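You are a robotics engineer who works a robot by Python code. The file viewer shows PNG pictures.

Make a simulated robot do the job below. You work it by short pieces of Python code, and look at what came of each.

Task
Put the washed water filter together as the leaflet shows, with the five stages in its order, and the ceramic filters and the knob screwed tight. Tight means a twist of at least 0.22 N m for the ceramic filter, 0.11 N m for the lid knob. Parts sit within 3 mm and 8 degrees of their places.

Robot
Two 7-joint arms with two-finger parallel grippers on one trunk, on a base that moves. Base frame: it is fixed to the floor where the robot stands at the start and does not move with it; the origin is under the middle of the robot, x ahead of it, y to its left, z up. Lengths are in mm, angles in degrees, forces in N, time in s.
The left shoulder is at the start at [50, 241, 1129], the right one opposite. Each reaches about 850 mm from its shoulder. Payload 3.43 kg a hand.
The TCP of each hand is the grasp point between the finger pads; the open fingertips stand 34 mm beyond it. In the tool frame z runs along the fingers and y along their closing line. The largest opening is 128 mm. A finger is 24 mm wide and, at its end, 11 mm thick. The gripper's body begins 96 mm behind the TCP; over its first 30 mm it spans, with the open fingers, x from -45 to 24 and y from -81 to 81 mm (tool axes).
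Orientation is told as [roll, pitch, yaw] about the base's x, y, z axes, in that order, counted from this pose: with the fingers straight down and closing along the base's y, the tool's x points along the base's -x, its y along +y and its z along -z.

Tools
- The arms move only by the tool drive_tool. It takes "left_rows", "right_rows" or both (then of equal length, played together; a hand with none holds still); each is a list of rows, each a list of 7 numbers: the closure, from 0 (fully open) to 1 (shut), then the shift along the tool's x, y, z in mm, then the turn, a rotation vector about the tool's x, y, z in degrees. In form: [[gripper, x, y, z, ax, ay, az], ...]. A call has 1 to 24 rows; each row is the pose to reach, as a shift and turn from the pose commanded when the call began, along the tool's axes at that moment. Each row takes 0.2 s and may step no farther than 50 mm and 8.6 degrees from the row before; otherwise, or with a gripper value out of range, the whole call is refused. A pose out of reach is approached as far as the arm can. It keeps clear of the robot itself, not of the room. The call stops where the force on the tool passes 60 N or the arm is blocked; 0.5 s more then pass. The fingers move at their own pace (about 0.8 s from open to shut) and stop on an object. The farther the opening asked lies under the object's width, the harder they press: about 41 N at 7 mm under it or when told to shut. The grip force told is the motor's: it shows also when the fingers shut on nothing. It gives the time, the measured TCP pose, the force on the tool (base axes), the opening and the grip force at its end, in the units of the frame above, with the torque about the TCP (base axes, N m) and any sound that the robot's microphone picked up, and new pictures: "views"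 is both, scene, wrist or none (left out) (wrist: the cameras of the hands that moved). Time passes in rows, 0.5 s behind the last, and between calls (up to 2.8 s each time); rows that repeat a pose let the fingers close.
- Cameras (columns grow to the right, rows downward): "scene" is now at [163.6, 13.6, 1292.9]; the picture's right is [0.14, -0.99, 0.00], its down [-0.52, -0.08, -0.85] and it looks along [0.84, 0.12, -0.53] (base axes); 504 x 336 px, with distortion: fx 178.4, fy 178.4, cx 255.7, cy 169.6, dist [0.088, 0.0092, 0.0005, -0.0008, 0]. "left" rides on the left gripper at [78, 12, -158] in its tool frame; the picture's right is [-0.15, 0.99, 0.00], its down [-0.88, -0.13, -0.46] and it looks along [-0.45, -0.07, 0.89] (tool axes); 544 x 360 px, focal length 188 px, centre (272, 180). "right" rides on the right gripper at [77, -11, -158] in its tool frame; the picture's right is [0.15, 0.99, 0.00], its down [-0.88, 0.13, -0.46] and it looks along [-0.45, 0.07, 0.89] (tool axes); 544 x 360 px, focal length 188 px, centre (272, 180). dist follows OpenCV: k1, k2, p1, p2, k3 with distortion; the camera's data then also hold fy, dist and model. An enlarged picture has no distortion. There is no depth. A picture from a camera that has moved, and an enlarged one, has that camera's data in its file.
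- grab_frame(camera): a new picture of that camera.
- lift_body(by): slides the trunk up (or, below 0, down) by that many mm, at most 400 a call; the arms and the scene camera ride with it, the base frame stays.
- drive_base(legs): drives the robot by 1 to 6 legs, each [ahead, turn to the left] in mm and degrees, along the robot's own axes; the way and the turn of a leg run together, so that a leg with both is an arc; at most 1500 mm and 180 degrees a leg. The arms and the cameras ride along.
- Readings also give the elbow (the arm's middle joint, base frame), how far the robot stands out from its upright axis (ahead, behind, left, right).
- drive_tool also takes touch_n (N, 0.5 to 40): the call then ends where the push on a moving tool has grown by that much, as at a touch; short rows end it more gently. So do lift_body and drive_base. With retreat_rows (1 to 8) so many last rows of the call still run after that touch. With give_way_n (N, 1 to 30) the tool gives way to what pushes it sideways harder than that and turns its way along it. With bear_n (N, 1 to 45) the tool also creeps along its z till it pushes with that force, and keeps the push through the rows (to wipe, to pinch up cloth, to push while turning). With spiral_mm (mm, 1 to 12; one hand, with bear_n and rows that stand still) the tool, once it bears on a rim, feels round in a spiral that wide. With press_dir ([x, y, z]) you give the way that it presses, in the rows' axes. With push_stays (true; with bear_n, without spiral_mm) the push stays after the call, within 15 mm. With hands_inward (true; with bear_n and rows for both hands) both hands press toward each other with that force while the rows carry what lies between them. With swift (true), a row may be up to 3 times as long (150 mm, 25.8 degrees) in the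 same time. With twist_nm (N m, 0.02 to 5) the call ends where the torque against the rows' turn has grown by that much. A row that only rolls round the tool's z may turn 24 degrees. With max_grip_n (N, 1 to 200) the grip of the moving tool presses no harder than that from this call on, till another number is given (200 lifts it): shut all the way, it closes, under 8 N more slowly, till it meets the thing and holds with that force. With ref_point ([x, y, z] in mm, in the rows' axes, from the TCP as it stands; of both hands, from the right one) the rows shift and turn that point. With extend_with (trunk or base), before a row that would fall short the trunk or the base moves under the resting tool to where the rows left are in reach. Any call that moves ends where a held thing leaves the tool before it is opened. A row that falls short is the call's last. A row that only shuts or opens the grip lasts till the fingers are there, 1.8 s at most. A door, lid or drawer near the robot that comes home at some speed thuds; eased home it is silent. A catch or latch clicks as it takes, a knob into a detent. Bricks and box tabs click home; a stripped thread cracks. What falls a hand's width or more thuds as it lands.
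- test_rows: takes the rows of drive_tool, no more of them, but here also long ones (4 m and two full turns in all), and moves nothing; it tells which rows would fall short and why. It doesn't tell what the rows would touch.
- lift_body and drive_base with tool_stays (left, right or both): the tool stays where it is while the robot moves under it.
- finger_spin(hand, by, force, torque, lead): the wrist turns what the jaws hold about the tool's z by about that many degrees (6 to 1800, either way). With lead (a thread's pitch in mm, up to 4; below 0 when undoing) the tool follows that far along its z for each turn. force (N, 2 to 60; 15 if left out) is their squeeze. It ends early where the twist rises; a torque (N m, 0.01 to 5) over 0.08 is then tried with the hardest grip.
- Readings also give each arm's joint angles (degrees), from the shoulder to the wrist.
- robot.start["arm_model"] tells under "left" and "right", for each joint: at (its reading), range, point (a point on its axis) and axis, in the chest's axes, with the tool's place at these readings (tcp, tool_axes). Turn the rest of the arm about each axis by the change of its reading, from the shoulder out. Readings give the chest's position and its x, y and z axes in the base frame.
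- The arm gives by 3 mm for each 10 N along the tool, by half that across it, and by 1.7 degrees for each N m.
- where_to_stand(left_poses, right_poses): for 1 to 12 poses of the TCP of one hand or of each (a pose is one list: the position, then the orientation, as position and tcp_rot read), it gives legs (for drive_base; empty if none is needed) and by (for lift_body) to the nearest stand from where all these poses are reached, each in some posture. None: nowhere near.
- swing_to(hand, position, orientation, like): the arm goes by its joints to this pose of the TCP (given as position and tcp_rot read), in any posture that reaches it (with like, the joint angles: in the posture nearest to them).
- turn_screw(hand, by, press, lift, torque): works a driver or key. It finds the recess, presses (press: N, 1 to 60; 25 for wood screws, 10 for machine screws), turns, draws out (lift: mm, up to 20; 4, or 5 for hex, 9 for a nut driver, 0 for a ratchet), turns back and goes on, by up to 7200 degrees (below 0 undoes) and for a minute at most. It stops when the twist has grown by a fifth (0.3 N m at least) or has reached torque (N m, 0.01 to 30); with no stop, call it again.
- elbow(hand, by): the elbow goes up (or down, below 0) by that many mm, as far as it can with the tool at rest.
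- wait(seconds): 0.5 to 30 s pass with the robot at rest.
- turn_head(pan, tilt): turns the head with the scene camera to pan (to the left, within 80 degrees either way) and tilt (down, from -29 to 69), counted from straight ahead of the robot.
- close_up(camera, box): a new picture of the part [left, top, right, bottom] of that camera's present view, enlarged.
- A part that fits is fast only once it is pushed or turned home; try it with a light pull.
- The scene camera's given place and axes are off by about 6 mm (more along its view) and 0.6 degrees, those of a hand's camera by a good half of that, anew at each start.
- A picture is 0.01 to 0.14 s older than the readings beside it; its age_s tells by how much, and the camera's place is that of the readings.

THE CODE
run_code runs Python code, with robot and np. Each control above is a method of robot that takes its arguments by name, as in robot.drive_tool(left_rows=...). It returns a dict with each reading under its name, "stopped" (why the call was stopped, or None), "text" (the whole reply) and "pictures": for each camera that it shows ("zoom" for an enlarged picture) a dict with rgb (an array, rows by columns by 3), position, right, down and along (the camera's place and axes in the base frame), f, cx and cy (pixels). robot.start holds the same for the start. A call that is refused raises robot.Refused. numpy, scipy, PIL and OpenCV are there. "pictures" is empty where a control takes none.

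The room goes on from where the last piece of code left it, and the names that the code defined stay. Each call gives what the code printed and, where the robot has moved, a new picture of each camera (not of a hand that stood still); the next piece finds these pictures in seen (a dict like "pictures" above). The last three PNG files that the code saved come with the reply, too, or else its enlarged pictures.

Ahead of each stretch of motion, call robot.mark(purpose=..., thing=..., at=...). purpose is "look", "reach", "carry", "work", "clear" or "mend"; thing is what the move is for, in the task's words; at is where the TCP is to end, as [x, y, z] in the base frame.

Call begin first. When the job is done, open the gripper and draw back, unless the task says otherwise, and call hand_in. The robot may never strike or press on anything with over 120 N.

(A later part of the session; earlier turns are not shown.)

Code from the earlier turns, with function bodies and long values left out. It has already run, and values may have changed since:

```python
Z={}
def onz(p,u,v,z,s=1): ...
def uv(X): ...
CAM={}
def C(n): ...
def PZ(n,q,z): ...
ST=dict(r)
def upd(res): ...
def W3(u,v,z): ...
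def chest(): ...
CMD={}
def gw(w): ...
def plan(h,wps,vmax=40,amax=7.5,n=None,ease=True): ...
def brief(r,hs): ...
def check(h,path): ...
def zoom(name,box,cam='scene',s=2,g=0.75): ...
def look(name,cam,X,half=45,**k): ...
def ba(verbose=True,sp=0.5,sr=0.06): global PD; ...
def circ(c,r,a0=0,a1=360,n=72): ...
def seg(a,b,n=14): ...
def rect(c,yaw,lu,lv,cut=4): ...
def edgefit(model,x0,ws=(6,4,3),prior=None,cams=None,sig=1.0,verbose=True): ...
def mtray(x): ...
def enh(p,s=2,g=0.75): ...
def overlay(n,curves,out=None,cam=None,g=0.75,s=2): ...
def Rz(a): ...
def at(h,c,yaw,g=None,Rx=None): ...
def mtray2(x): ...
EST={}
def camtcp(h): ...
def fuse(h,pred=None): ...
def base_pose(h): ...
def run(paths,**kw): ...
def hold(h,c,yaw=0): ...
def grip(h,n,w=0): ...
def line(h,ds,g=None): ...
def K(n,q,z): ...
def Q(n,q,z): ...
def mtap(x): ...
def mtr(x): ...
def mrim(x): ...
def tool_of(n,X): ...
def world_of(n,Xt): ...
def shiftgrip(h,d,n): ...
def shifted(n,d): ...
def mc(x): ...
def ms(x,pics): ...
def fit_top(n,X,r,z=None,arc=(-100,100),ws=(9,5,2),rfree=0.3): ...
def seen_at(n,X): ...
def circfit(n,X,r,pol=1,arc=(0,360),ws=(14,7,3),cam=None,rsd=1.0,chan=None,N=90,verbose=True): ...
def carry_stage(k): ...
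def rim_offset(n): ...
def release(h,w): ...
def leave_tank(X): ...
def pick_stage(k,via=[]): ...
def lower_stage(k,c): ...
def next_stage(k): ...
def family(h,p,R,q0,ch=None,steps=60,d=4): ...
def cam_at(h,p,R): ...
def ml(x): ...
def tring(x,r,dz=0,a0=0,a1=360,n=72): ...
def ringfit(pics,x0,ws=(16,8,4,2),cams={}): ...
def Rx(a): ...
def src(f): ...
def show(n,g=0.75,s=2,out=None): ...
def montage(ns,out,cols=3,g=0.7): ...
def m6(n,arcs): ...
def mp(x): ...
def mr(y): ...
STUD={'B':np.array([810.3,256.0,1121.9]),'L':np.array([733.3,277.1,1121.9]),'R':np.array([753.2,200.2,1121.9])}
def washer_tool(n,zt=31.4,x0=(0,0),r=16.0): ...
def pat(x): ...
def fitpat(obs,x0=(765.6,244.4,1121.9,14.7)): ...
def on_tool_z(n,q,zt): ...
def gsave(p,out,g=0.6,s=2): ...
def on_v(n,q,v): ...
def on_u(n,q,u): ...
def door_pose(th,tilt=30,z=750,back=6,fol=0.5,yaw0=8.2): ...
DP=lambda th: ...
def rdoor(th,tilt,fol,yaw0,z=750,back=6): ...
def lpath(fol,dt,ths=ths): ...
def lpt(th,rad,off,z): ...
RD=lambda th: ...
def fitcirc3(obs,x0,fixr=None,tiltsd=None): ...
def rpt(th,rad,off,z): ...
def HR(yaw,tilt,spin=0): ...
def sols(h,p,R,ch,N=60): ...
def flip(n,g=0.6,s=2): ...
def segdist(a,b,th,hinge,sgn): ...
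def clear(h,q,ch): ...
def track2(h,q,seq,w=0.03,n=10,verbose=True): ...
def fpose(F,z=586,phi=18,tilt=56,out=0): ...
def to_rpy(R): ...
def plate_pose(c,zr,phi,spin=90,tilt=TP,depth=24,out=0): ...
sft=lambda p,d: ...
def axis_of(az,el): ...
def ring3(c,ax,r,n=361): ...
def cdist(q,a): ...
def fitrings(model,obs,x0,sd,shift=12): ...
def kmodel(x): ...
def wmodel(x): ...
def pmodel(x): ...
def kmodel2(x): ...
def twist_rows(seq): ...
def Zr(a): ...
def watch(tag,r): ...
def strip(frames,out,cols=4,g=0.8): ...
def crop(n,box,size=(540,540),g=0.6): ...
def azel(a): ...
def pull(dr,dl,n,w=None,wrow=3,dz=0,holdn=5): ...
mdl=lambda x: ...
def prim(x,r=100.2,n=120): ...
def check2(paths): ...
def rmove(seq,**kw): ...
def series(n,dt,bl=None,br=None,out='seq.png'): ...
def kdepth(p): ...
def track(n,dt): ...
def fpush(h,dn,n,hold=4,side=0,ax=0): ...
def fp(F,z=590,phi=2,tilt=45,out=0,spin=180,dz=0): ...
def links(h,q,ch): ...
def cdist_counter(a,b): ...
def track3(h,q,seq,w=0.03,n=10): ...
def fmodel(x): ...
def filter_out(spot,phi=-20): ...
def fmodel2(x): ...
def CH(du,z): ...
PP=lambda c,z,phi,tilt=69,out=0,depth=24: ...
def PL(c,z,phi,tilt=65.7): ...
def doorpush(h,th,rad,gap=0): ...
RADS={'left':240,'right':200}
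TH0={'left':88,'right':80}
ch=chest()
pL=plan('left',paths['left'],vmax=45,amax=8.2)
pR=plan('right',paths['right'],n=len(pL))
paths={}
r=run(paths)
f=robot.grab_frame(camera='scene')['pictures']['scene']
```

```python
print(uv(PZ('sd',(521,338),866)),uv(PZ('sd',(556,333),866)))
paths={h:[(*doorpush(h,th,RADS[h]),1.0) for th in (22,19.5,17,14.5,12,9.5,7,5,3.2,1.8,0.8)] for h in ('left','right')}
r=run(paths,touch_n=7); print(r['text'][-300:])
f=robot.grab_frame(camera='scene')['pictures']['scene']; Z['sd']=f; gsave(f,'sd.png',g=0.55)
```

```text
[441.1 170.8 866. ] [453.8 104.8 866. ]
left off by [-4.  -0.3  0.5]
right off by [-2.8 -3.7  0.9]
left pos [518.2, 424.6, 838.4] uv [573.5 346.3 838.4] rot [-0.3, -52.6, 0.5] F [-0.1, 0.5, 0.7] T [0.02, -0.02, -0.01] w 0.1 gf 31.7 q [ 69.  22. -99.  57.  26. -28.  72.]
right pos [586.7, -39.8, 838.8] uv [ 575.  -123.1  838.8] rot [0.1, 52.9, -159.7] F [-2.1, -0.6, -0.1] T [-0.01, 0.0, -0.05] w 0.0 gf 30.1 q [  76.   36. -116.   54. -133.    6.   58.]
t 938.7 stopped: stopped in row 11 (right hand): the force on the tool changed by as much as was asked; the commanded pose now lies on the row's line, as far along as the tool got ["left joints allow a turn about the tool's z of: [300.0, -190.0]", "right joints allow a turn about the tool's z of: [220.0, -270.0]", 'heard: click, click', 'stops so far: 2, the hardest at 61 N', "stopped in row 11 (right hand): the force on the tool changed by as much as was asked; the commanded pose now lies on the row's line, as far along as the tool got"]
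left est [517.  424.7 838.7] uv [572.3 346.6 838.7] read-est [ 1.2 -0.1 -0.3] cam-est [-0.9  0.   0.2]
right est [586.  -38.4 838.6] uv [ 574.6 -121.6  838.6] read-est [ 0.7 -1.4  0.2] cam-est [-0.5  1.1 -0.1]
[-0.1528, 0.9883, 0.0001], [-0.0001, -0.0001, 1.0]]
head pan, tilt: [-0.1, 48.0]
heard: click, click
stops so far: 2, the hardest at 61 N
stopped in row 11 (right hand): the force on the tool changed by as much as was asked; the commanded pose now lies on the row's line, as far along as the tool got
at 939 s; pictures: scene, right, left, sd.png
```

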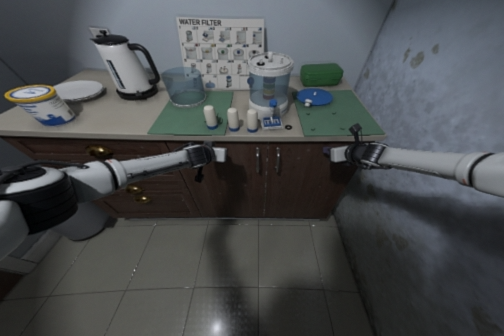

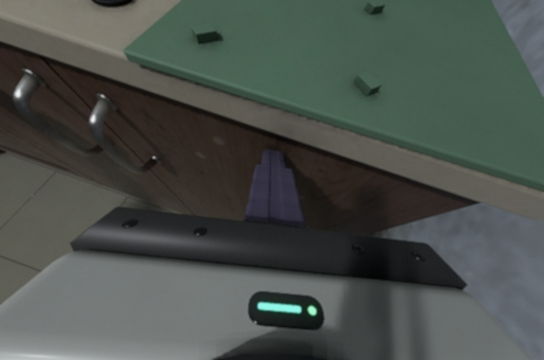

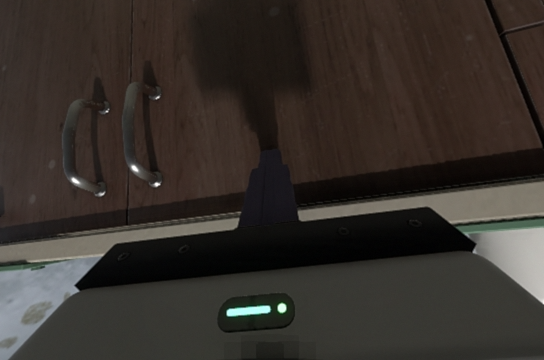

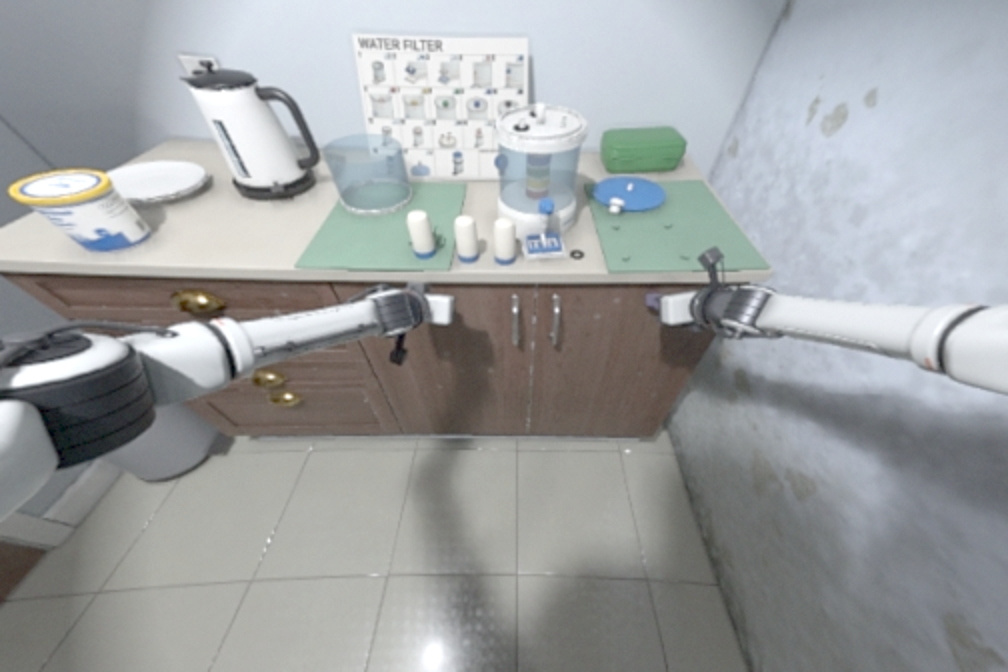

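```python
for nm,q,z in [('kettle base',(273,186),905),('kettle handle low',(318,160),960),('tank2 bottom',(376,200),912),('washer',(577,255),904),('knob',(617,207),920),('f0',(425,251),908),('f2',(468,256),901),('f1',(505,258),901)]:
    print(nm,uv(PZ('sd',q,z)).round())
ch=chest(); cu=uv(ch[0]); print(cu, np.degrees(np.arctan2(ch[1][1,0],ch[1][0,0])))
DU=305-cu[0]; chA=(ch[0]+W3(DU,0,0),ch[1]); back=W3(DU,0,0)
SU={k:uv(np.r_[v[:2],0])[:2] for k,v in STUD.items()} if isinstance(STUD,dict) else None; print(STUD,SU)
pr,Rr=EST['right']; pl,Rl=EST['left']
V=lambda u,v,z,yaw,spin=0:(W3(u,v,z),HR(yaw,0,spin))
seq=[(pr,Rr,ch),(W3(490,-135,880),HR(10,40,170),ch),(W3(340,-60,980),HR(15,15,85),ch),(W3(630,40,1050)-back,HR(22,0,0),ch),(*V(630,40,1050,22),chA),(*V(645,45,935,22),chA),(*V(645,45,1160,22),chA),(*V(774,91,1160,0),chA),(*V(774,91,1140,0),chA),(*V(642,203,1160,-20),chA),(*V(642,203,980,-20),chA),(*V(642,203,1225,-20),chA),(*V(838,138,1225,-40),chA),(*V(838,138,1185,-40),chA),(*V(700,250,1225,-20),chA),(*V(650,377,1100,-20),chA),(*V(650,377,985,-20),chA)]
q=track3('right',np.array(ST['right_joint angles']),seq)
seq=[(pl,Rl,ch),(W3(490,360,885),HR(-8,50,0),ch),(W3(790,560,1110)-back,HR(-10,35,0),ch)]
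q=track3('left',np.array(ST['left_joint angles']),seq)
```

```text
kettle base [933. 805. 905.]
kettle handle low [964. 681. 960.]
tank2 bottom [864. 529. 912.]
washer [646.  49. 904.]
knob [815. -63. 920.]
f0 [655. 376. 908.]
f2 [648. 284. 901.]
f1 [641. 203. 901.]
[-161.1  184.4 1216.6] 8.788850409081434
{'B': array([ 810.3,  256. , 1121.9]), 'L': array([ 733.3,  277.1, 1121.9]), 'R': array([ 753.2,  200.2, 1121.9])} {'B': array([838.5, 137.8]), 'L': array([765.3, 169.7]), 'R': array([774.1,  90.7])}
   [ 490. -135.  880.] err 0.0 marg 34 jump 8 door,wall [93 76] counter [211.  86.  27.] el [  86. -290. 1153.] wr [ 341. -161. 1061.] [72.0, 53.0, -92.0, 82.0, -121.0, 37.0, 25.0]
   [340. -60. 980.] err 0.0 marg 36 jump 11 door,wall [163  57] counter [298. 171.  84.] el [  82. -301. 1214.] wr [ 281.  -76. 1208.] [89.0, 56.0, -91.0, 108.0, -100.0, 77.0, -56.0]
   [ 164.   40. 1050.] err 0.0 marg 15 jump 7 door,wall [286  64] counter [437. 327. 254.] el [ 118. -257. 1287.] wr [ 164.   40. 1286.] [108.0, 45.0, -94.0, 129.0, -75.0, 89.0, -117.0]
   [ 630.   40. 1050.] err 0.0 marg 15 jump 1 door,wall [323 110] counter [378. 236. 107.] el [ 582. -257. 1295.] wr [ 630.   40. 1286.] [110.0, 44.0, -96.0, 129.0, -74.0, 87.0, -118.0]
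   [645.  45. 935.] err 0.0 marg 14 jump 2 door,wall [307 111] counter [263. 121.   0.] el [ 603. -246. 1235.] wr [ 645.   45. 1171.] [96.0, 42.0, -106.0, 127.0, -94.0, 78.0, -116.0]
   [ 645.   45. 1160.] err 0.0 marg 16 jump 4 door,wall [317 117] counter [286. 144.  14.] el [ 565. -242. 1355.] wr [ 645.   45. 1396.] [124.0, 41.0, -93.0, 117.0, -58.0, 96.0, -124.0]
   [ 774.   91. 1160.] err 0.0 marg 20 jump 4 door,wall [337 132] counter [449. 346. 217.] el [ 612. -160. 1362.] wr [ 774.   91. 1396.] [121.0, 24.0, -101.0, 85.0, -63.0, 95.0, -119.0]
   [ 774.   91. 1140.] err 0.0 marg 20 jump 0 door,wall [337 204] counter [446. 326. 197.] el [ 615. -163. 1354.] wr [ 774.   91. 1376.] [119.0, 24.0, -102.0, 87.0, -64.0, 92.0, -119.0]
   [ 642.  203. 1160.] err 0.0 marg 23 jump 5 door,wall [337 208] counter [451. 328. 199.] el [ 600.  -94. 1407.] wr [ 642.  203. 1396.] [129.0, 11.0, -97.0, 100.0, -52.0, 86.0, -75.0]
   [642. 203. 980.] err 0.0 marg 31 jump 3 door,wall [337 272] counter [308. 166.  37.] el [ 656.  -86. 1297.] wr [ 642.  203. 1216.] [106.0, 10.0, -105.0, 109.0, -79.0, 74.0, -63.0]
   [ 642.  203. 1225.] err 0.0 marg 20 jump 4 door,wall [337 270] counter [332. 191.  61.] el [ 589.  -90. 1421.] wr [ 642.  203. 1461.] [132.0, 10.0, -91.0, 91.0, -49.0, 95.0, -77.0]
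   [ 838.  138. 1225.] err 0.0 marg 12 jump 7 door,wall [337 273] counter [475. 411. 282.] el [ 620.  -54. 1383.] wr [ 838.  138. 1461.] [123.0, 4.0, -105.0, 48.0, -57.0, 103.0, -95.0]
   [ 838.  138. 1185.] err 0.0 marg 13 jump 1 door,wall [337 297] counter [463. 371. 242.] el [ 627.  -70. 1371.] wr [ 838.  138. 1421.] [121.0, 7.0, -106.0, 56.0, -58.0, 98.0, -92.0]
   [ 700.  250. 1225.] err 0.0 marg 18 jump 3 door,wall [337 298] counter [468. 375. 246.] el [ 598.  -28. 1411.] wr [ 700.  250. 1461.] [129.0, -1.0, -96.0, 71.0, -51.0, 97.0, -87.0]
   [ 650.  377. 1100.] err 0.0 marg 1 jump 2 door,wall [337 348] counter [428. 286. 157.] el [ 607.   80. 1343.] wr [ 650.  377. 1336.] [117.0, -22.0, -96.0, 65.0, -60.0, 87.0, -75.0]
   [650. 377. 985.] err 0.0 marg 1 jump 2 door,wall [337 446] counter [313. 171.  42.] el [ 634.   79. 1256.] wr [ 650.  377. 1221.] [99.0, -22.0, -98.0, 70.0, -79.0, 83.0, -69.0]
   [490. 360. 885.] err 0.0 marg 47 jump 4 door,wall [139 903] counter [216.  90.  28.] el [ 111.  602. 1094.] wr [ 311.  385. 1037.] [61.0, 38.0, -81.0, 89.0, 23.0, -49.0, 63.0]
   [ 324.  560. 1110.] err 0.0 marg 26 jump 7 door,wall [158 992] counter [322. 187.  80.] el [ -57.  732. 1218.] wr [ 191.  584. 1303.] [84.0, 82.0, -66.0, 117.0, 83.0, -74.0, 25.0]
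at 939 s; pictures: none, as the robot has not moved
```

```python
pR=plan('right',[(pr-Rr[:,2]*45,Rr,1.0),(W3(480,-130,895),HR(10,38,165),1.0),(W3(340,-60,990),HR(15,14,85),gw(20)),(W3(628,40,1050)-back,HR(22,0,0),gw(44))],vmax=45,amax=8.3,n=26)
pL=plan('left',[(pl-Rl[:,2]*45,Rl,1.0),(W3(480,370,900),HR(-8,50,0),1.0),(W3(770,520,1110)-back,HR(-10,30,0),gw(66))],n=len(pR))
print(len(pR))
robot.mark(purpose='reach',thing='third washer',at=W3(645,47,935).round().tolist())
if check2({'left':pL,'right':pR}):
    r=run({'left':pL,'right':pR}); print(uv(r['left_elbow']),uv(r['right_elbow']),r['stands out'])
```

```text
32
right hand would fall short: row 22 (row 22: joint 4 at its end (1 is at the shoulder); short by 9.0 mm and 270.0 degrees; another posture of the arm reaches the last pose; with extend_with the robot looks for a place from which the rows are in reach)
at 939 s; pictures: scene
```

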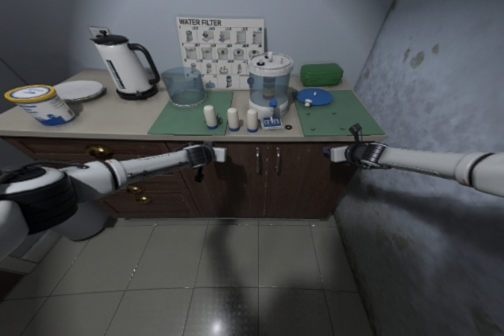

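```python
if check2({'left':pL[:16],'right':pR[:16]}):
    r=run({'left':pL[:16],'right':pR[:16]})
    if check2({'left':pL[16:],'right':pR[16:]}):
        r=run({'left':pL[16:],'right':pR[16:]}); print(uv(r['left_elbow']),uv(r['right_elbow']),r['stands out'])
```

```text
every row is in reach
left pos [352.3, 461.5, 957.9] uv [414.5 406.5 957.9] rot [0.1, -43.7, -0.7] F [0.4, -0.4, -0.5] T [-0.01, 0.03, 0.0] w 20.9 gf 0.0 q [ 83.  54. -99. 111.  41. -54.  66.]
right pos [364.5, -16.3, 977.6] uv [358.4 -68.1 977.6] rot [16.8, 3.1, -72.0] F [0.0, -0.1, -0.2] T [-0.01, 0.02, -0.04] w 19.8 gf 0.0 q [ 114.   52. -124.  105.  -88.   58.  -49.]
t 942.5 stopped: None ["left joints allow a turn about the tool's z of: [270.0, -190.0]", "right joints allow a turn about the tool's z of: [220.0, -120.0]", 'stops so far: 2, the hardest at 61 N']
left est [351.4 460.5 958.4] uv [413.5 405.6 958.4] read-est [ 0.9  1.  -0.5] cam-est [ 0.6 -0.6  0.7]
right est [364.7 -17.6 978.8] uv [358.4 -69.4 978.8] read-est [-0.2  1.3 -1.2] cam-est [-0.7  0.8 -0.7]
every row is in reach
left pos [226.7, 559.6, 1108.3] uv [ 304.2  521.5 1108.3] rot [-0.4, -29.6, -1.5] F [-0.4, -1.2, 0.3] T [0.02, 0.01, 0.01] w 65.7 gf 0.2 q [106.  78. -88. 120.  86. -78.  33.]
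right pos [155.5, 66.0, 1050.7] uv [ 163.3   43.1 1050.7] rot [-0.3, 0.4, 30.1] F [-0.3, 0.1, -0.7] T [0.02, -0.01, -0.02] w 43.8 gf 0.0 q [ 123.   41. -109.  129.  -69.   78. -120.]
t 947.0 stopped: None ["left joints allow a turn about the tool's z of: [200.0, -130.0]", "right joints allow a turn about the tool's z of: [310.0, -50.0]", 'stops so far: 2, the hardest at 61 N']
left est [ 227.1  558.8 1109.5] uv [ 304.4  520.7 1109.5] read-est [-0.4  0.8 -1.2] cam-est [0.9 0.3 0.2]
right est [ 155.3   64.5 1050.8] uv [ 162.9   41.7 1050.8] read-est [ 0.2  1.5 -0.1] cam-est [0.8 1.2 1.2]
[ -34.5  727.9 1239.6] [ 104.4 -245.3 1342.4] [503.0, 280.0, 603.0, 498.0]
at 947 s; pictures: scene, right, left
```

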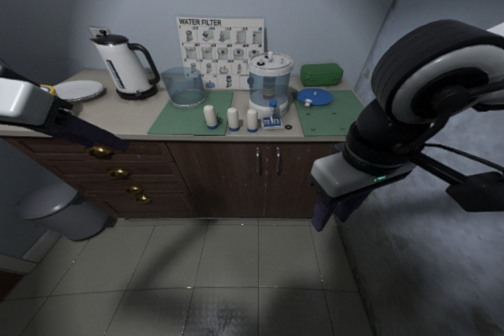

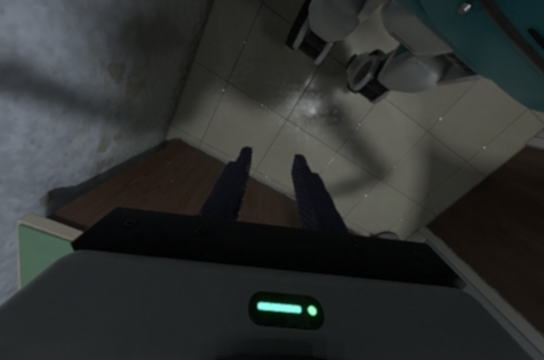

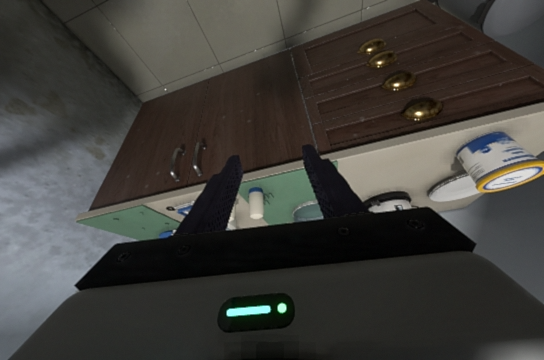

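```python
r=upd(robot.drive_base(legs=[[462,0]])); brief(r,['left','right']); print(r['robot x, y, heading'],uv(r['chest position']))
EST.clear(); CMD.clear(); fuse('left'); fuse('right')
look('w1','right',W3(646,48,903),half=40,g=0.8); look('w2','scene',W3(646,48,903),half=25,g=0.8)
```

```text
left pos [685.4, 631.1, 1109.0] uv [ 768.4  526.9 1109. ] rot [-0.3, -29.6, -1.3] F [0.0, -0.7, -0.1] T [0.01, -0.03, 0.02] w 65.7 gf 0.1 q [106.  78. -88. 120.  86. -79.  33.]
right pos [616.3, 139.0, 1052.7] uv [ 629.8   49.7 1052.7] rot [-0.3, 0.3, 30.4] F [-0.4, 0.1, 0.3] T [0.02, -0.01, -0.02] w 43.8 gf 0.1 q [ 123.   41. -109.  129.  -69.   78. -120.]
t 949.9 stopped: None ['stops so far: 2, the hardest at 61 N']
[273.5, 230.4, 9.1] [ 304.6  189.9 1215.4]
left est [ 686.1  631.1 1110. ] uv [ 769.1  526.8 1110. ] read-est [-0.7 -0.  -1. ] cam-est [0.6 0.  0.8]
right est [ 616.7  138.1 1051.9] uv [ 630.1   48.7 1051.9] read-est [-0.4  0.9  0.8] cam-est [ 0.3 -0.7 -0.6]
at 950 s; pictures: scene, right, left, w1.png, w2.png
```

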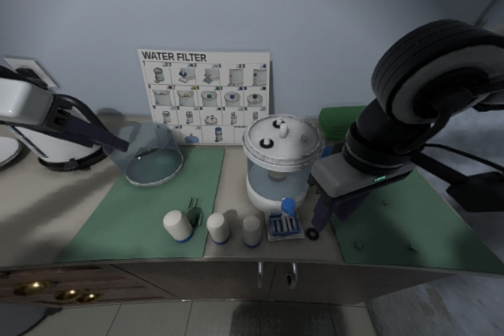

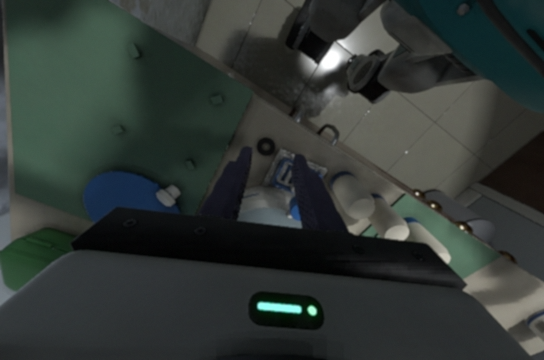

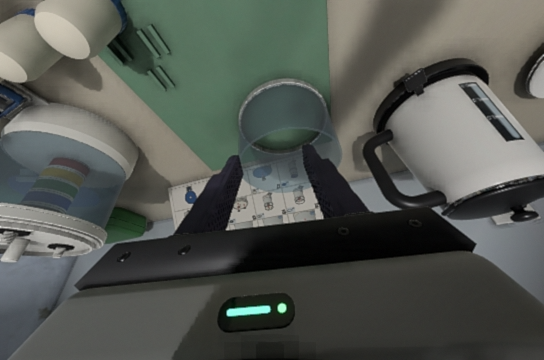

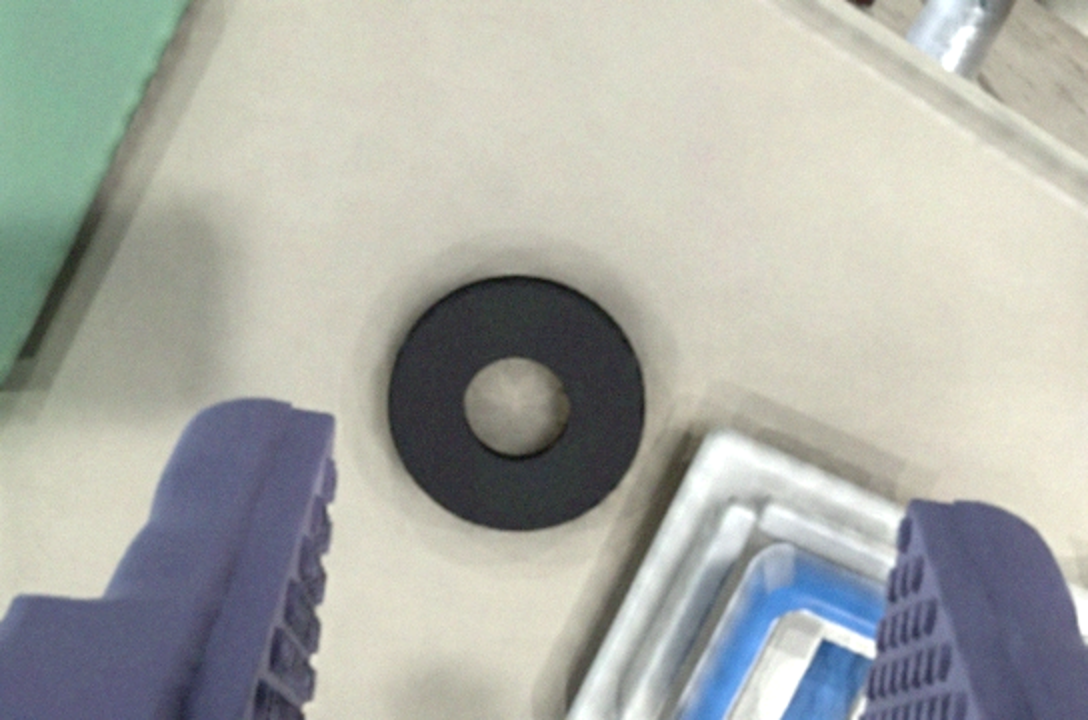

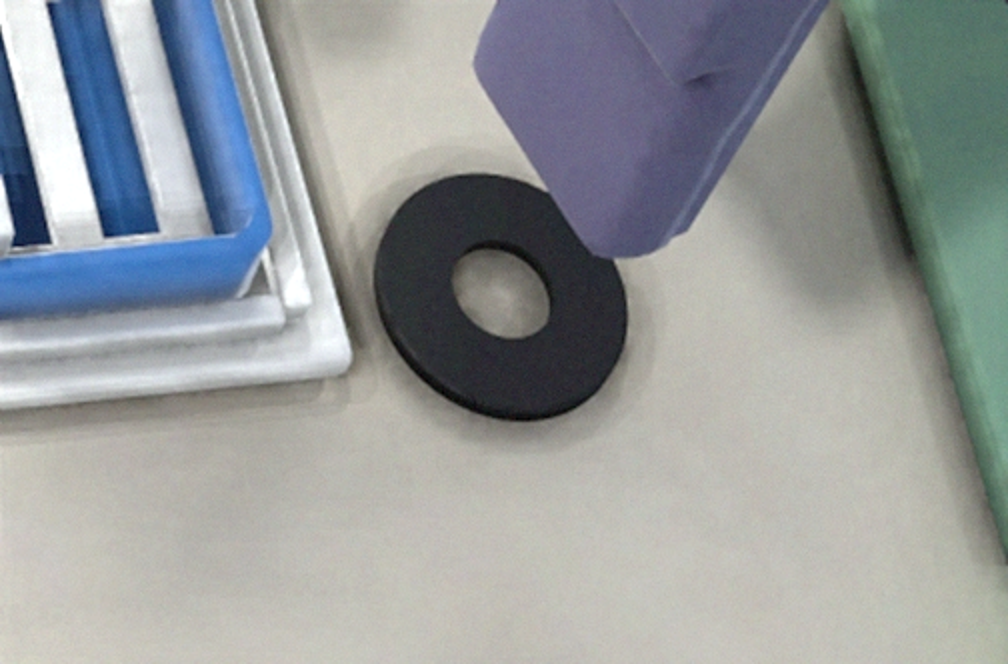

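```python
Xw,rw=circfit('w1',PZ('w1',(517,402),904),16,pol=1,ws=(12,5,2),rsd=3); WX3=seen_at('w1',Xw); print('washer',uv(Xw),uv(WX3),rw)
for nm,q,z in [('tray corner',(712,428),905),('tray right edge',(570,715),905),('tray front edge',(900,500),905)]:
    print(nm,(uv(seen_at('w1',PZ('w1',q,z)))-uv(WX3)).round(1))
zoom('g1',[290,120,440,240],g=0.7); zoom('t1',[225,100,340,215],g=0.9)
p,R=EST['right']; box=np.array([p+R@np.array([x,y,z]) for x in(-45,-24,24) for y in(-81,81) for z in(-96,-126)])
overlay('g1',[box[:4],box[4:8],box[8:]],'o1.png')
```

```text
w1 circle [638.56 139.76  16.11] med 0.3 used 88
washer [652.   47.3 904. ] [651.8  48.2 904.6] 16.114637709833698
tray corner [-10.2  21.9   1. ]
tray right edge [32.  26.4  1. ]
tray front edge [-14.3  46.9   1.1]
at 950 s; pictures: g1.png, t1.png, o1.png
```

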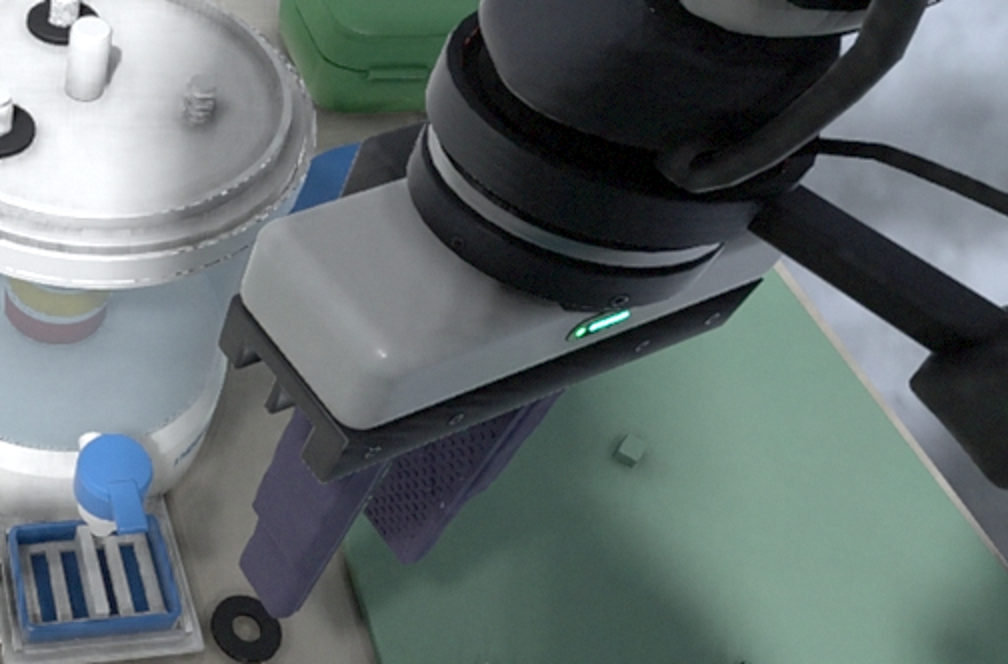

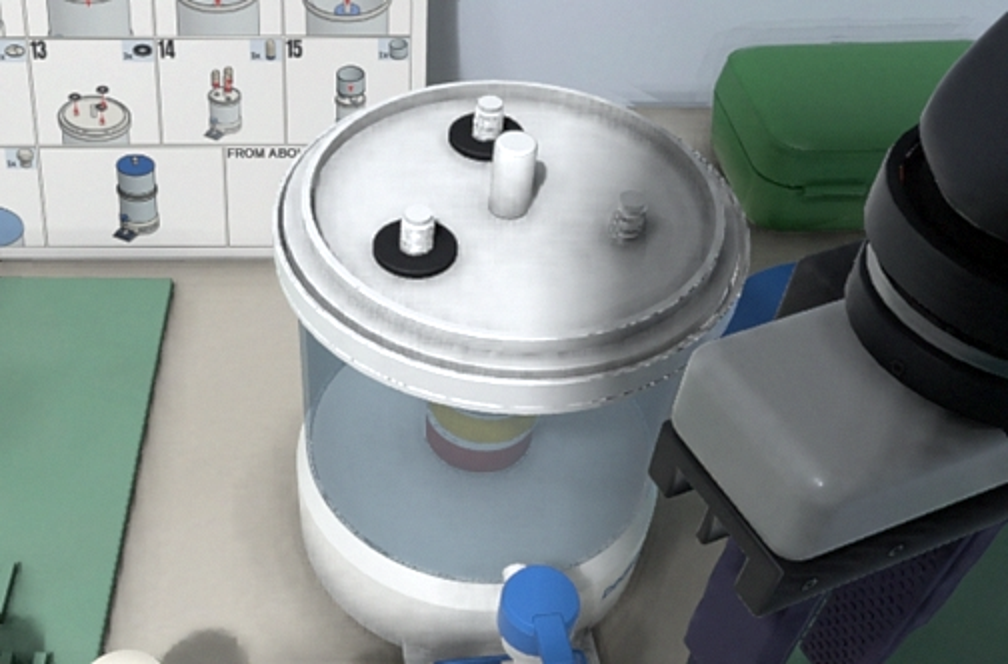

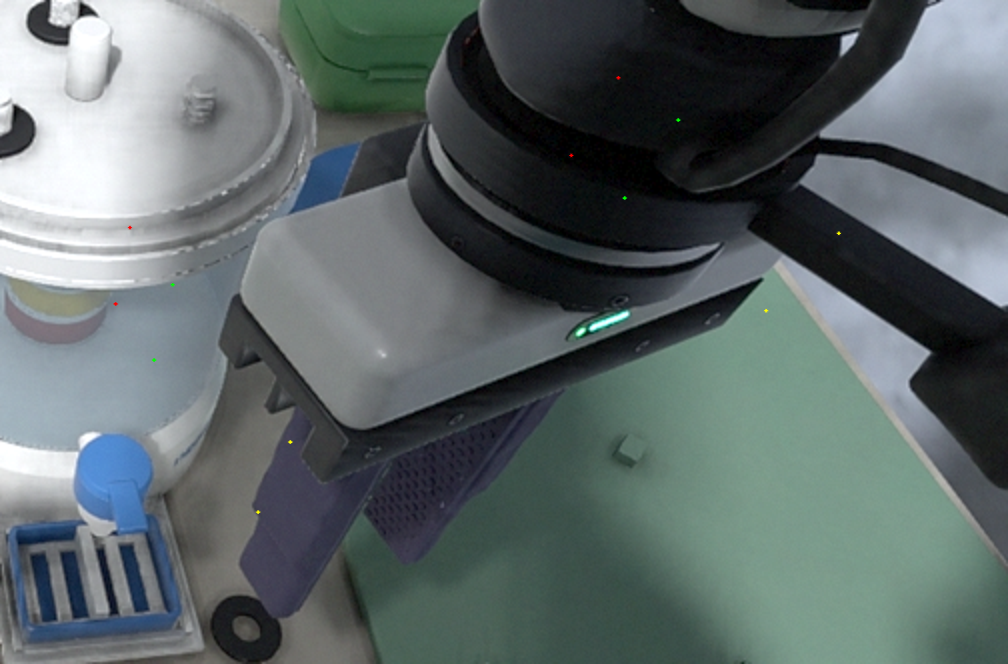

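```python
RW3=HR(68,0,0); pw=np.r_[WX3[:2],901+34.4+9]
pR=plan('right',[(pw+[0,0,50],HR(60,0,0),gw(40)),(pw,RW3,gw(39))],vmax=25,amax=8)
if check('right',pR+[(pw-[0,0,10],RW3,gw(39))]):
    r=run({'right':pR})
    look('w1','right',WX3,half=40,g=0.8)
    Xw,rw=circfit('w1',np.r_[WX3[:2],904],16,pol=1,ws=(14,6,2),rsd=3); print(tool_of('w1',Xw).round(1),rw)
```

```text
every row is in reach
right pos [637.4, 142.4, 944.7] uv [651.2  50.  944.7] rot [0.2, -0.3, 76.5] F [0.7, 0.3, -0.3] T [-0.01, 0.0, -0.01] w 39.5 gf 0.0 q [ 106.   40. -115.  126.  -89.   71. -164.]
t 952.3 stopped: None ["right joints allow a turn about the tool's z of: [340.0, 0.0]", 'stops so far: 2, the hardest at 61 N']
right est [638.5 141.2 945. ] uv [652.1  48.7 945. ] read-est [-1.1  1.2 -0.3] cam-est [ 1.2 -0.2  1. ]
w1 circle [639.9  141.72  16.38] med 0.21 used 61
[-0.4 -0.  42.1] 16.376272437294407
at 952 s; pictures: scene, right, w1.png
```

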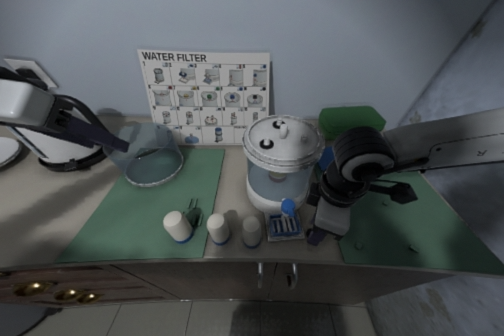

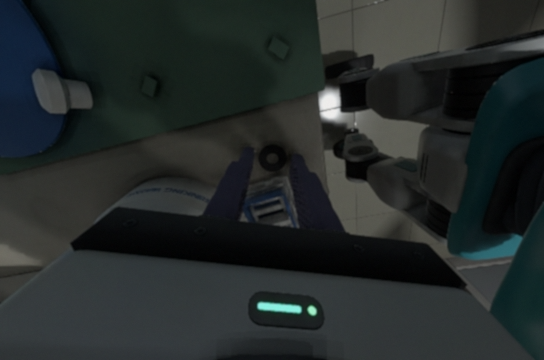

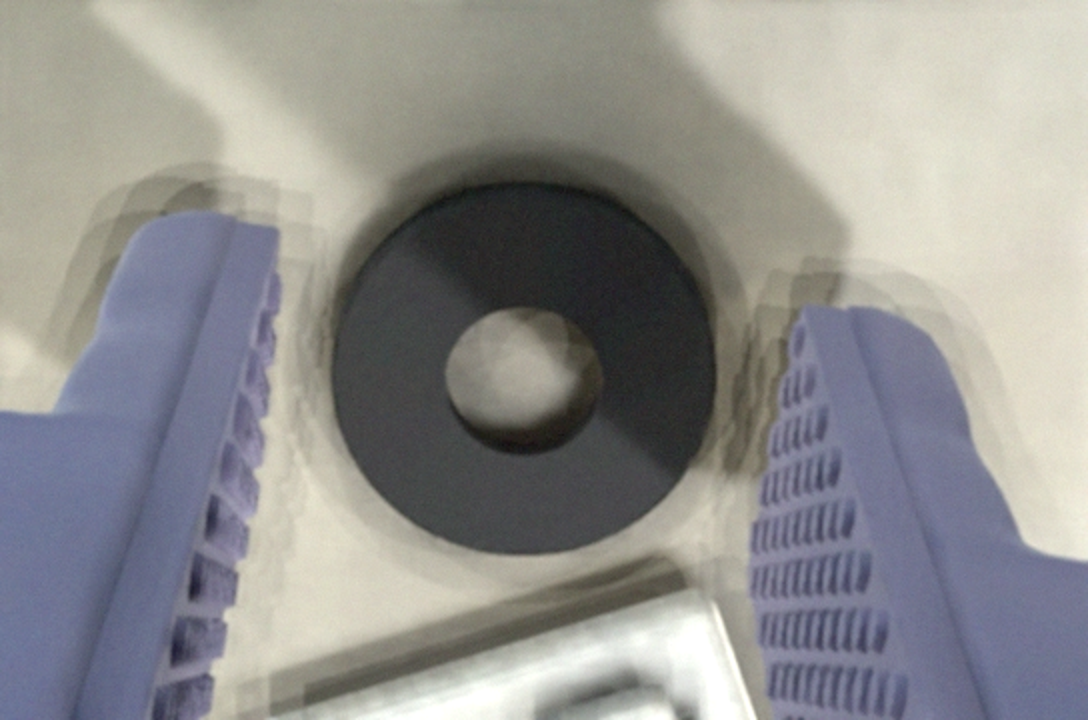

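```python
r=run({'right':line('right',[(0,0,-4),(0,0,-7),(0,0,-9),(0,0,-10.5),(0,0,-12),(0,0,-13.5)])},touch_n=2)
r=grip('right',20,w=20)
look('w1','right',WX3,half=40,g=0.8)
```

```text
right off by [ 1.2 -0.   2.9]
right pos [639.7, 141.2, 934.4] uv [653.3  48.5 934.4] rot [0.1, -0.3, 76.5] F [0.0, 0.2, 0.8] T [0.0, 0.03, 0.01] w 39.5 gf 0.0 q [ 106.   40. -117.  126.  -90.   69. -164.]
t 953.9 stopped: stopped in row 6 (right hand): the force on the tool changed by as much as was asked; the commanded pose now lies on the row's line, as far along as the tool got ["right joints allow a turn about the tool's z of: [330.0, 0.0]", 'stops so far: 2, the hardest at 61 N', "stopped in row 6 (right hand): the force on the tool changed by as much as was asked; the commanded pose now lies on the row's line, as far along as the tool got"]
right est [639.3 141.6 935. ] uv [653.   48.9 935. ] read-est [ 0.4 -0.4 -0.6] cam-est [-0.3  0.3  0.5]
right pos [638.1, 141.4, 934.4] uv [651.7  48.9 934.4] rot [0.1, -0.3, 76.5] F [0.2, 0.3, -0.4] T [-0.02, -0.03, 0.01] w 30.9 gf 19.8 q [ 106.   40. -117.  126.  -90.   69. -164.]
t 954.9 stopped: None ["right joints allow a turn about the tool's z of: [330.0, 0.0]", 'stops so far: 2, the hardest at 61 N']
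at 955 s; pictures: scene, right, w1.png
```

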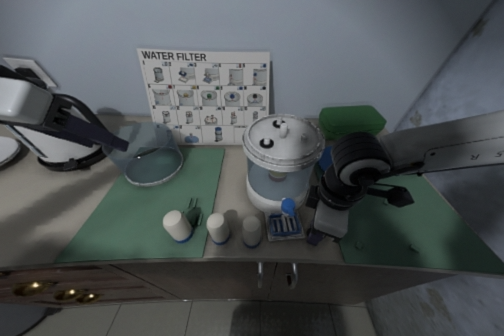

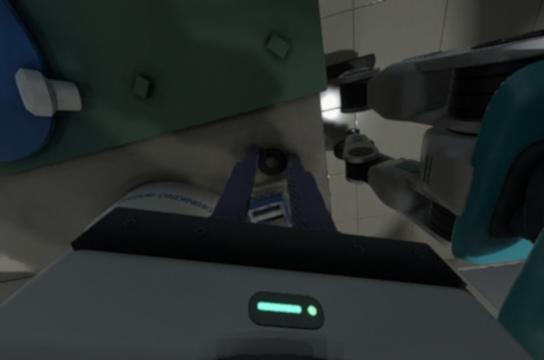

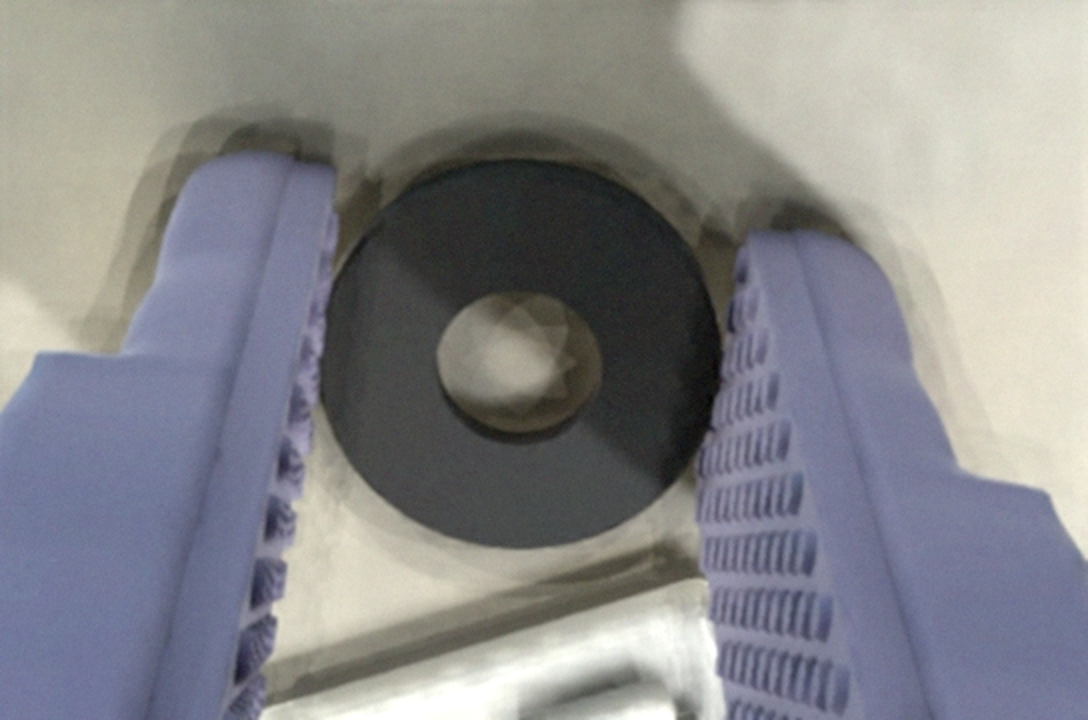

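```python
p,R=base_pose('right'); Rs=HR(35,0,0); ps=STUD['R']+[0,0,34.4+5]
robot.mark(purpose='carry',thing='third washer',at=(STUD['R']+[0,0,16.6]).round().tolist())
pR=plan('right',[(p+[0,0,30],R,None),(p+W3(-6,-6,140),HR(50,0,0),None),(p+W3(12,2,232),HR(38,0,0),None),(ps+W3(-25,-8,12),Rs,None),(ps,Rs,None)],vmax=38)
if check('right',pR+[(ps-[0,0,24],Rs,1)]):
    r=run({'right':pR})
    look('w1','right',STUD['R'],half=40,g=0.8); look('w2','scene',STUD['R'],half=22,g=0.9)
```

```text
every row is in reach
right pos [755.4, 201.8, 1160.1] uv [ 776.5   92.  1160.1] rot [0.2, 0.3, 43.0] F [-0.4, 0.0, 1.4] T [-0.01, -0.02, 0.0] w 30.9 gf 20.1 q [ 123.   24. -104.   85.  -60.   94. -156.]
t 957.9 stopped: None ["right joints allow a turn about the tool's z of: [350.0, -20.0]", 'stops so far: 2, the hardest at 61 N']
right est [ 754.2  201.2 1160.9] uv [ 775.2   91.6 1160.9] read-est [ 1.2  0.6 -0.8] cam-est [0.4 0.8 0.1]
at 958 s; pictures: scene, right, w1.png, w2.png
```

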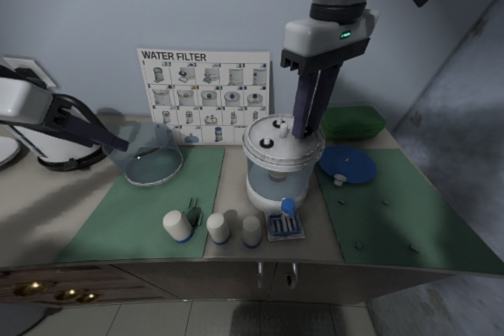

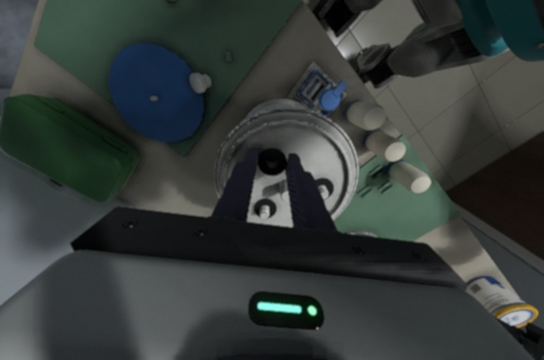

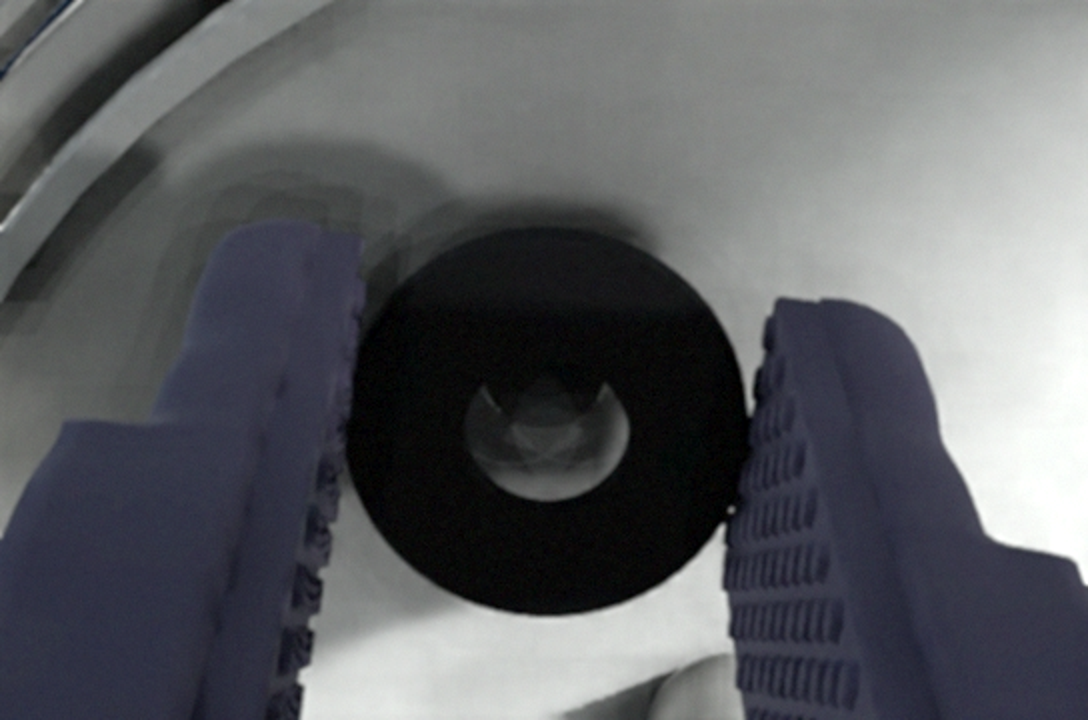

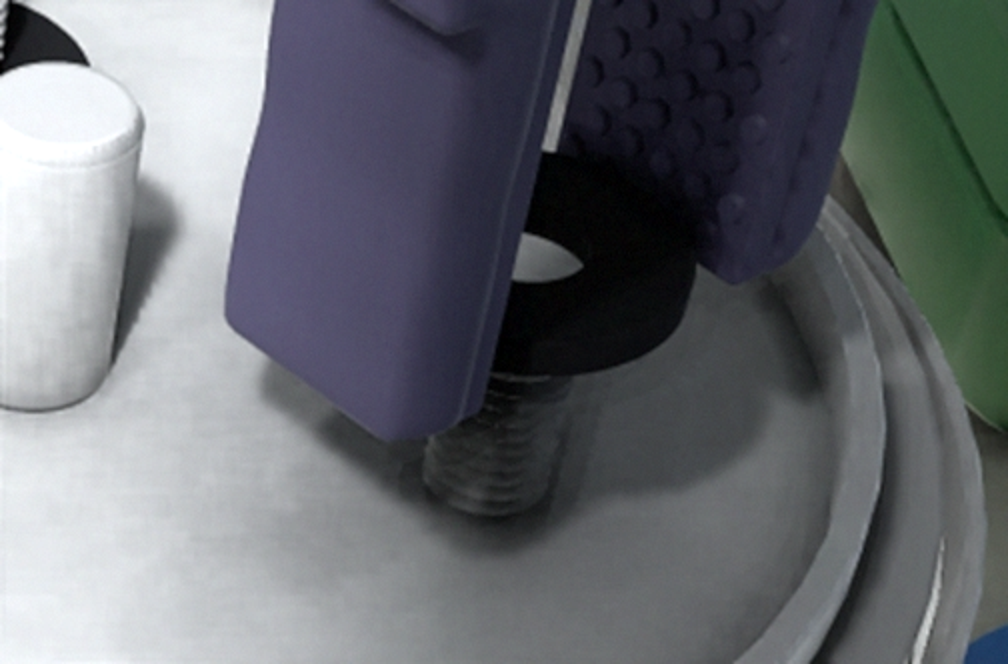

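```python
wt,rw=washer_tool('w1'); print('washer in tool',wt.round(2),rw)
look('w3','right',STUD['R'],half=14,g=0.5)
p,R=EST['right']; under=world_of('w3',np.array([wt[0],wt[1],p[2]-1121.9]))
overlay('w3',[circ(under,5.2,n=40),circ(world_of('w3',wt),6.5,n=40)],'o1.png',g=0.45)
zoom('w4',[205,110,365,235],'right',g=0.7)
```

```text
w1 circle [755.2  202.34  16.35] med 0.27 used 61
washer in tool [-0.84 -0.22 31.4 ] 16.351420244831353
at 958 s; pictures: w3.png, o1.png, w4.png
```

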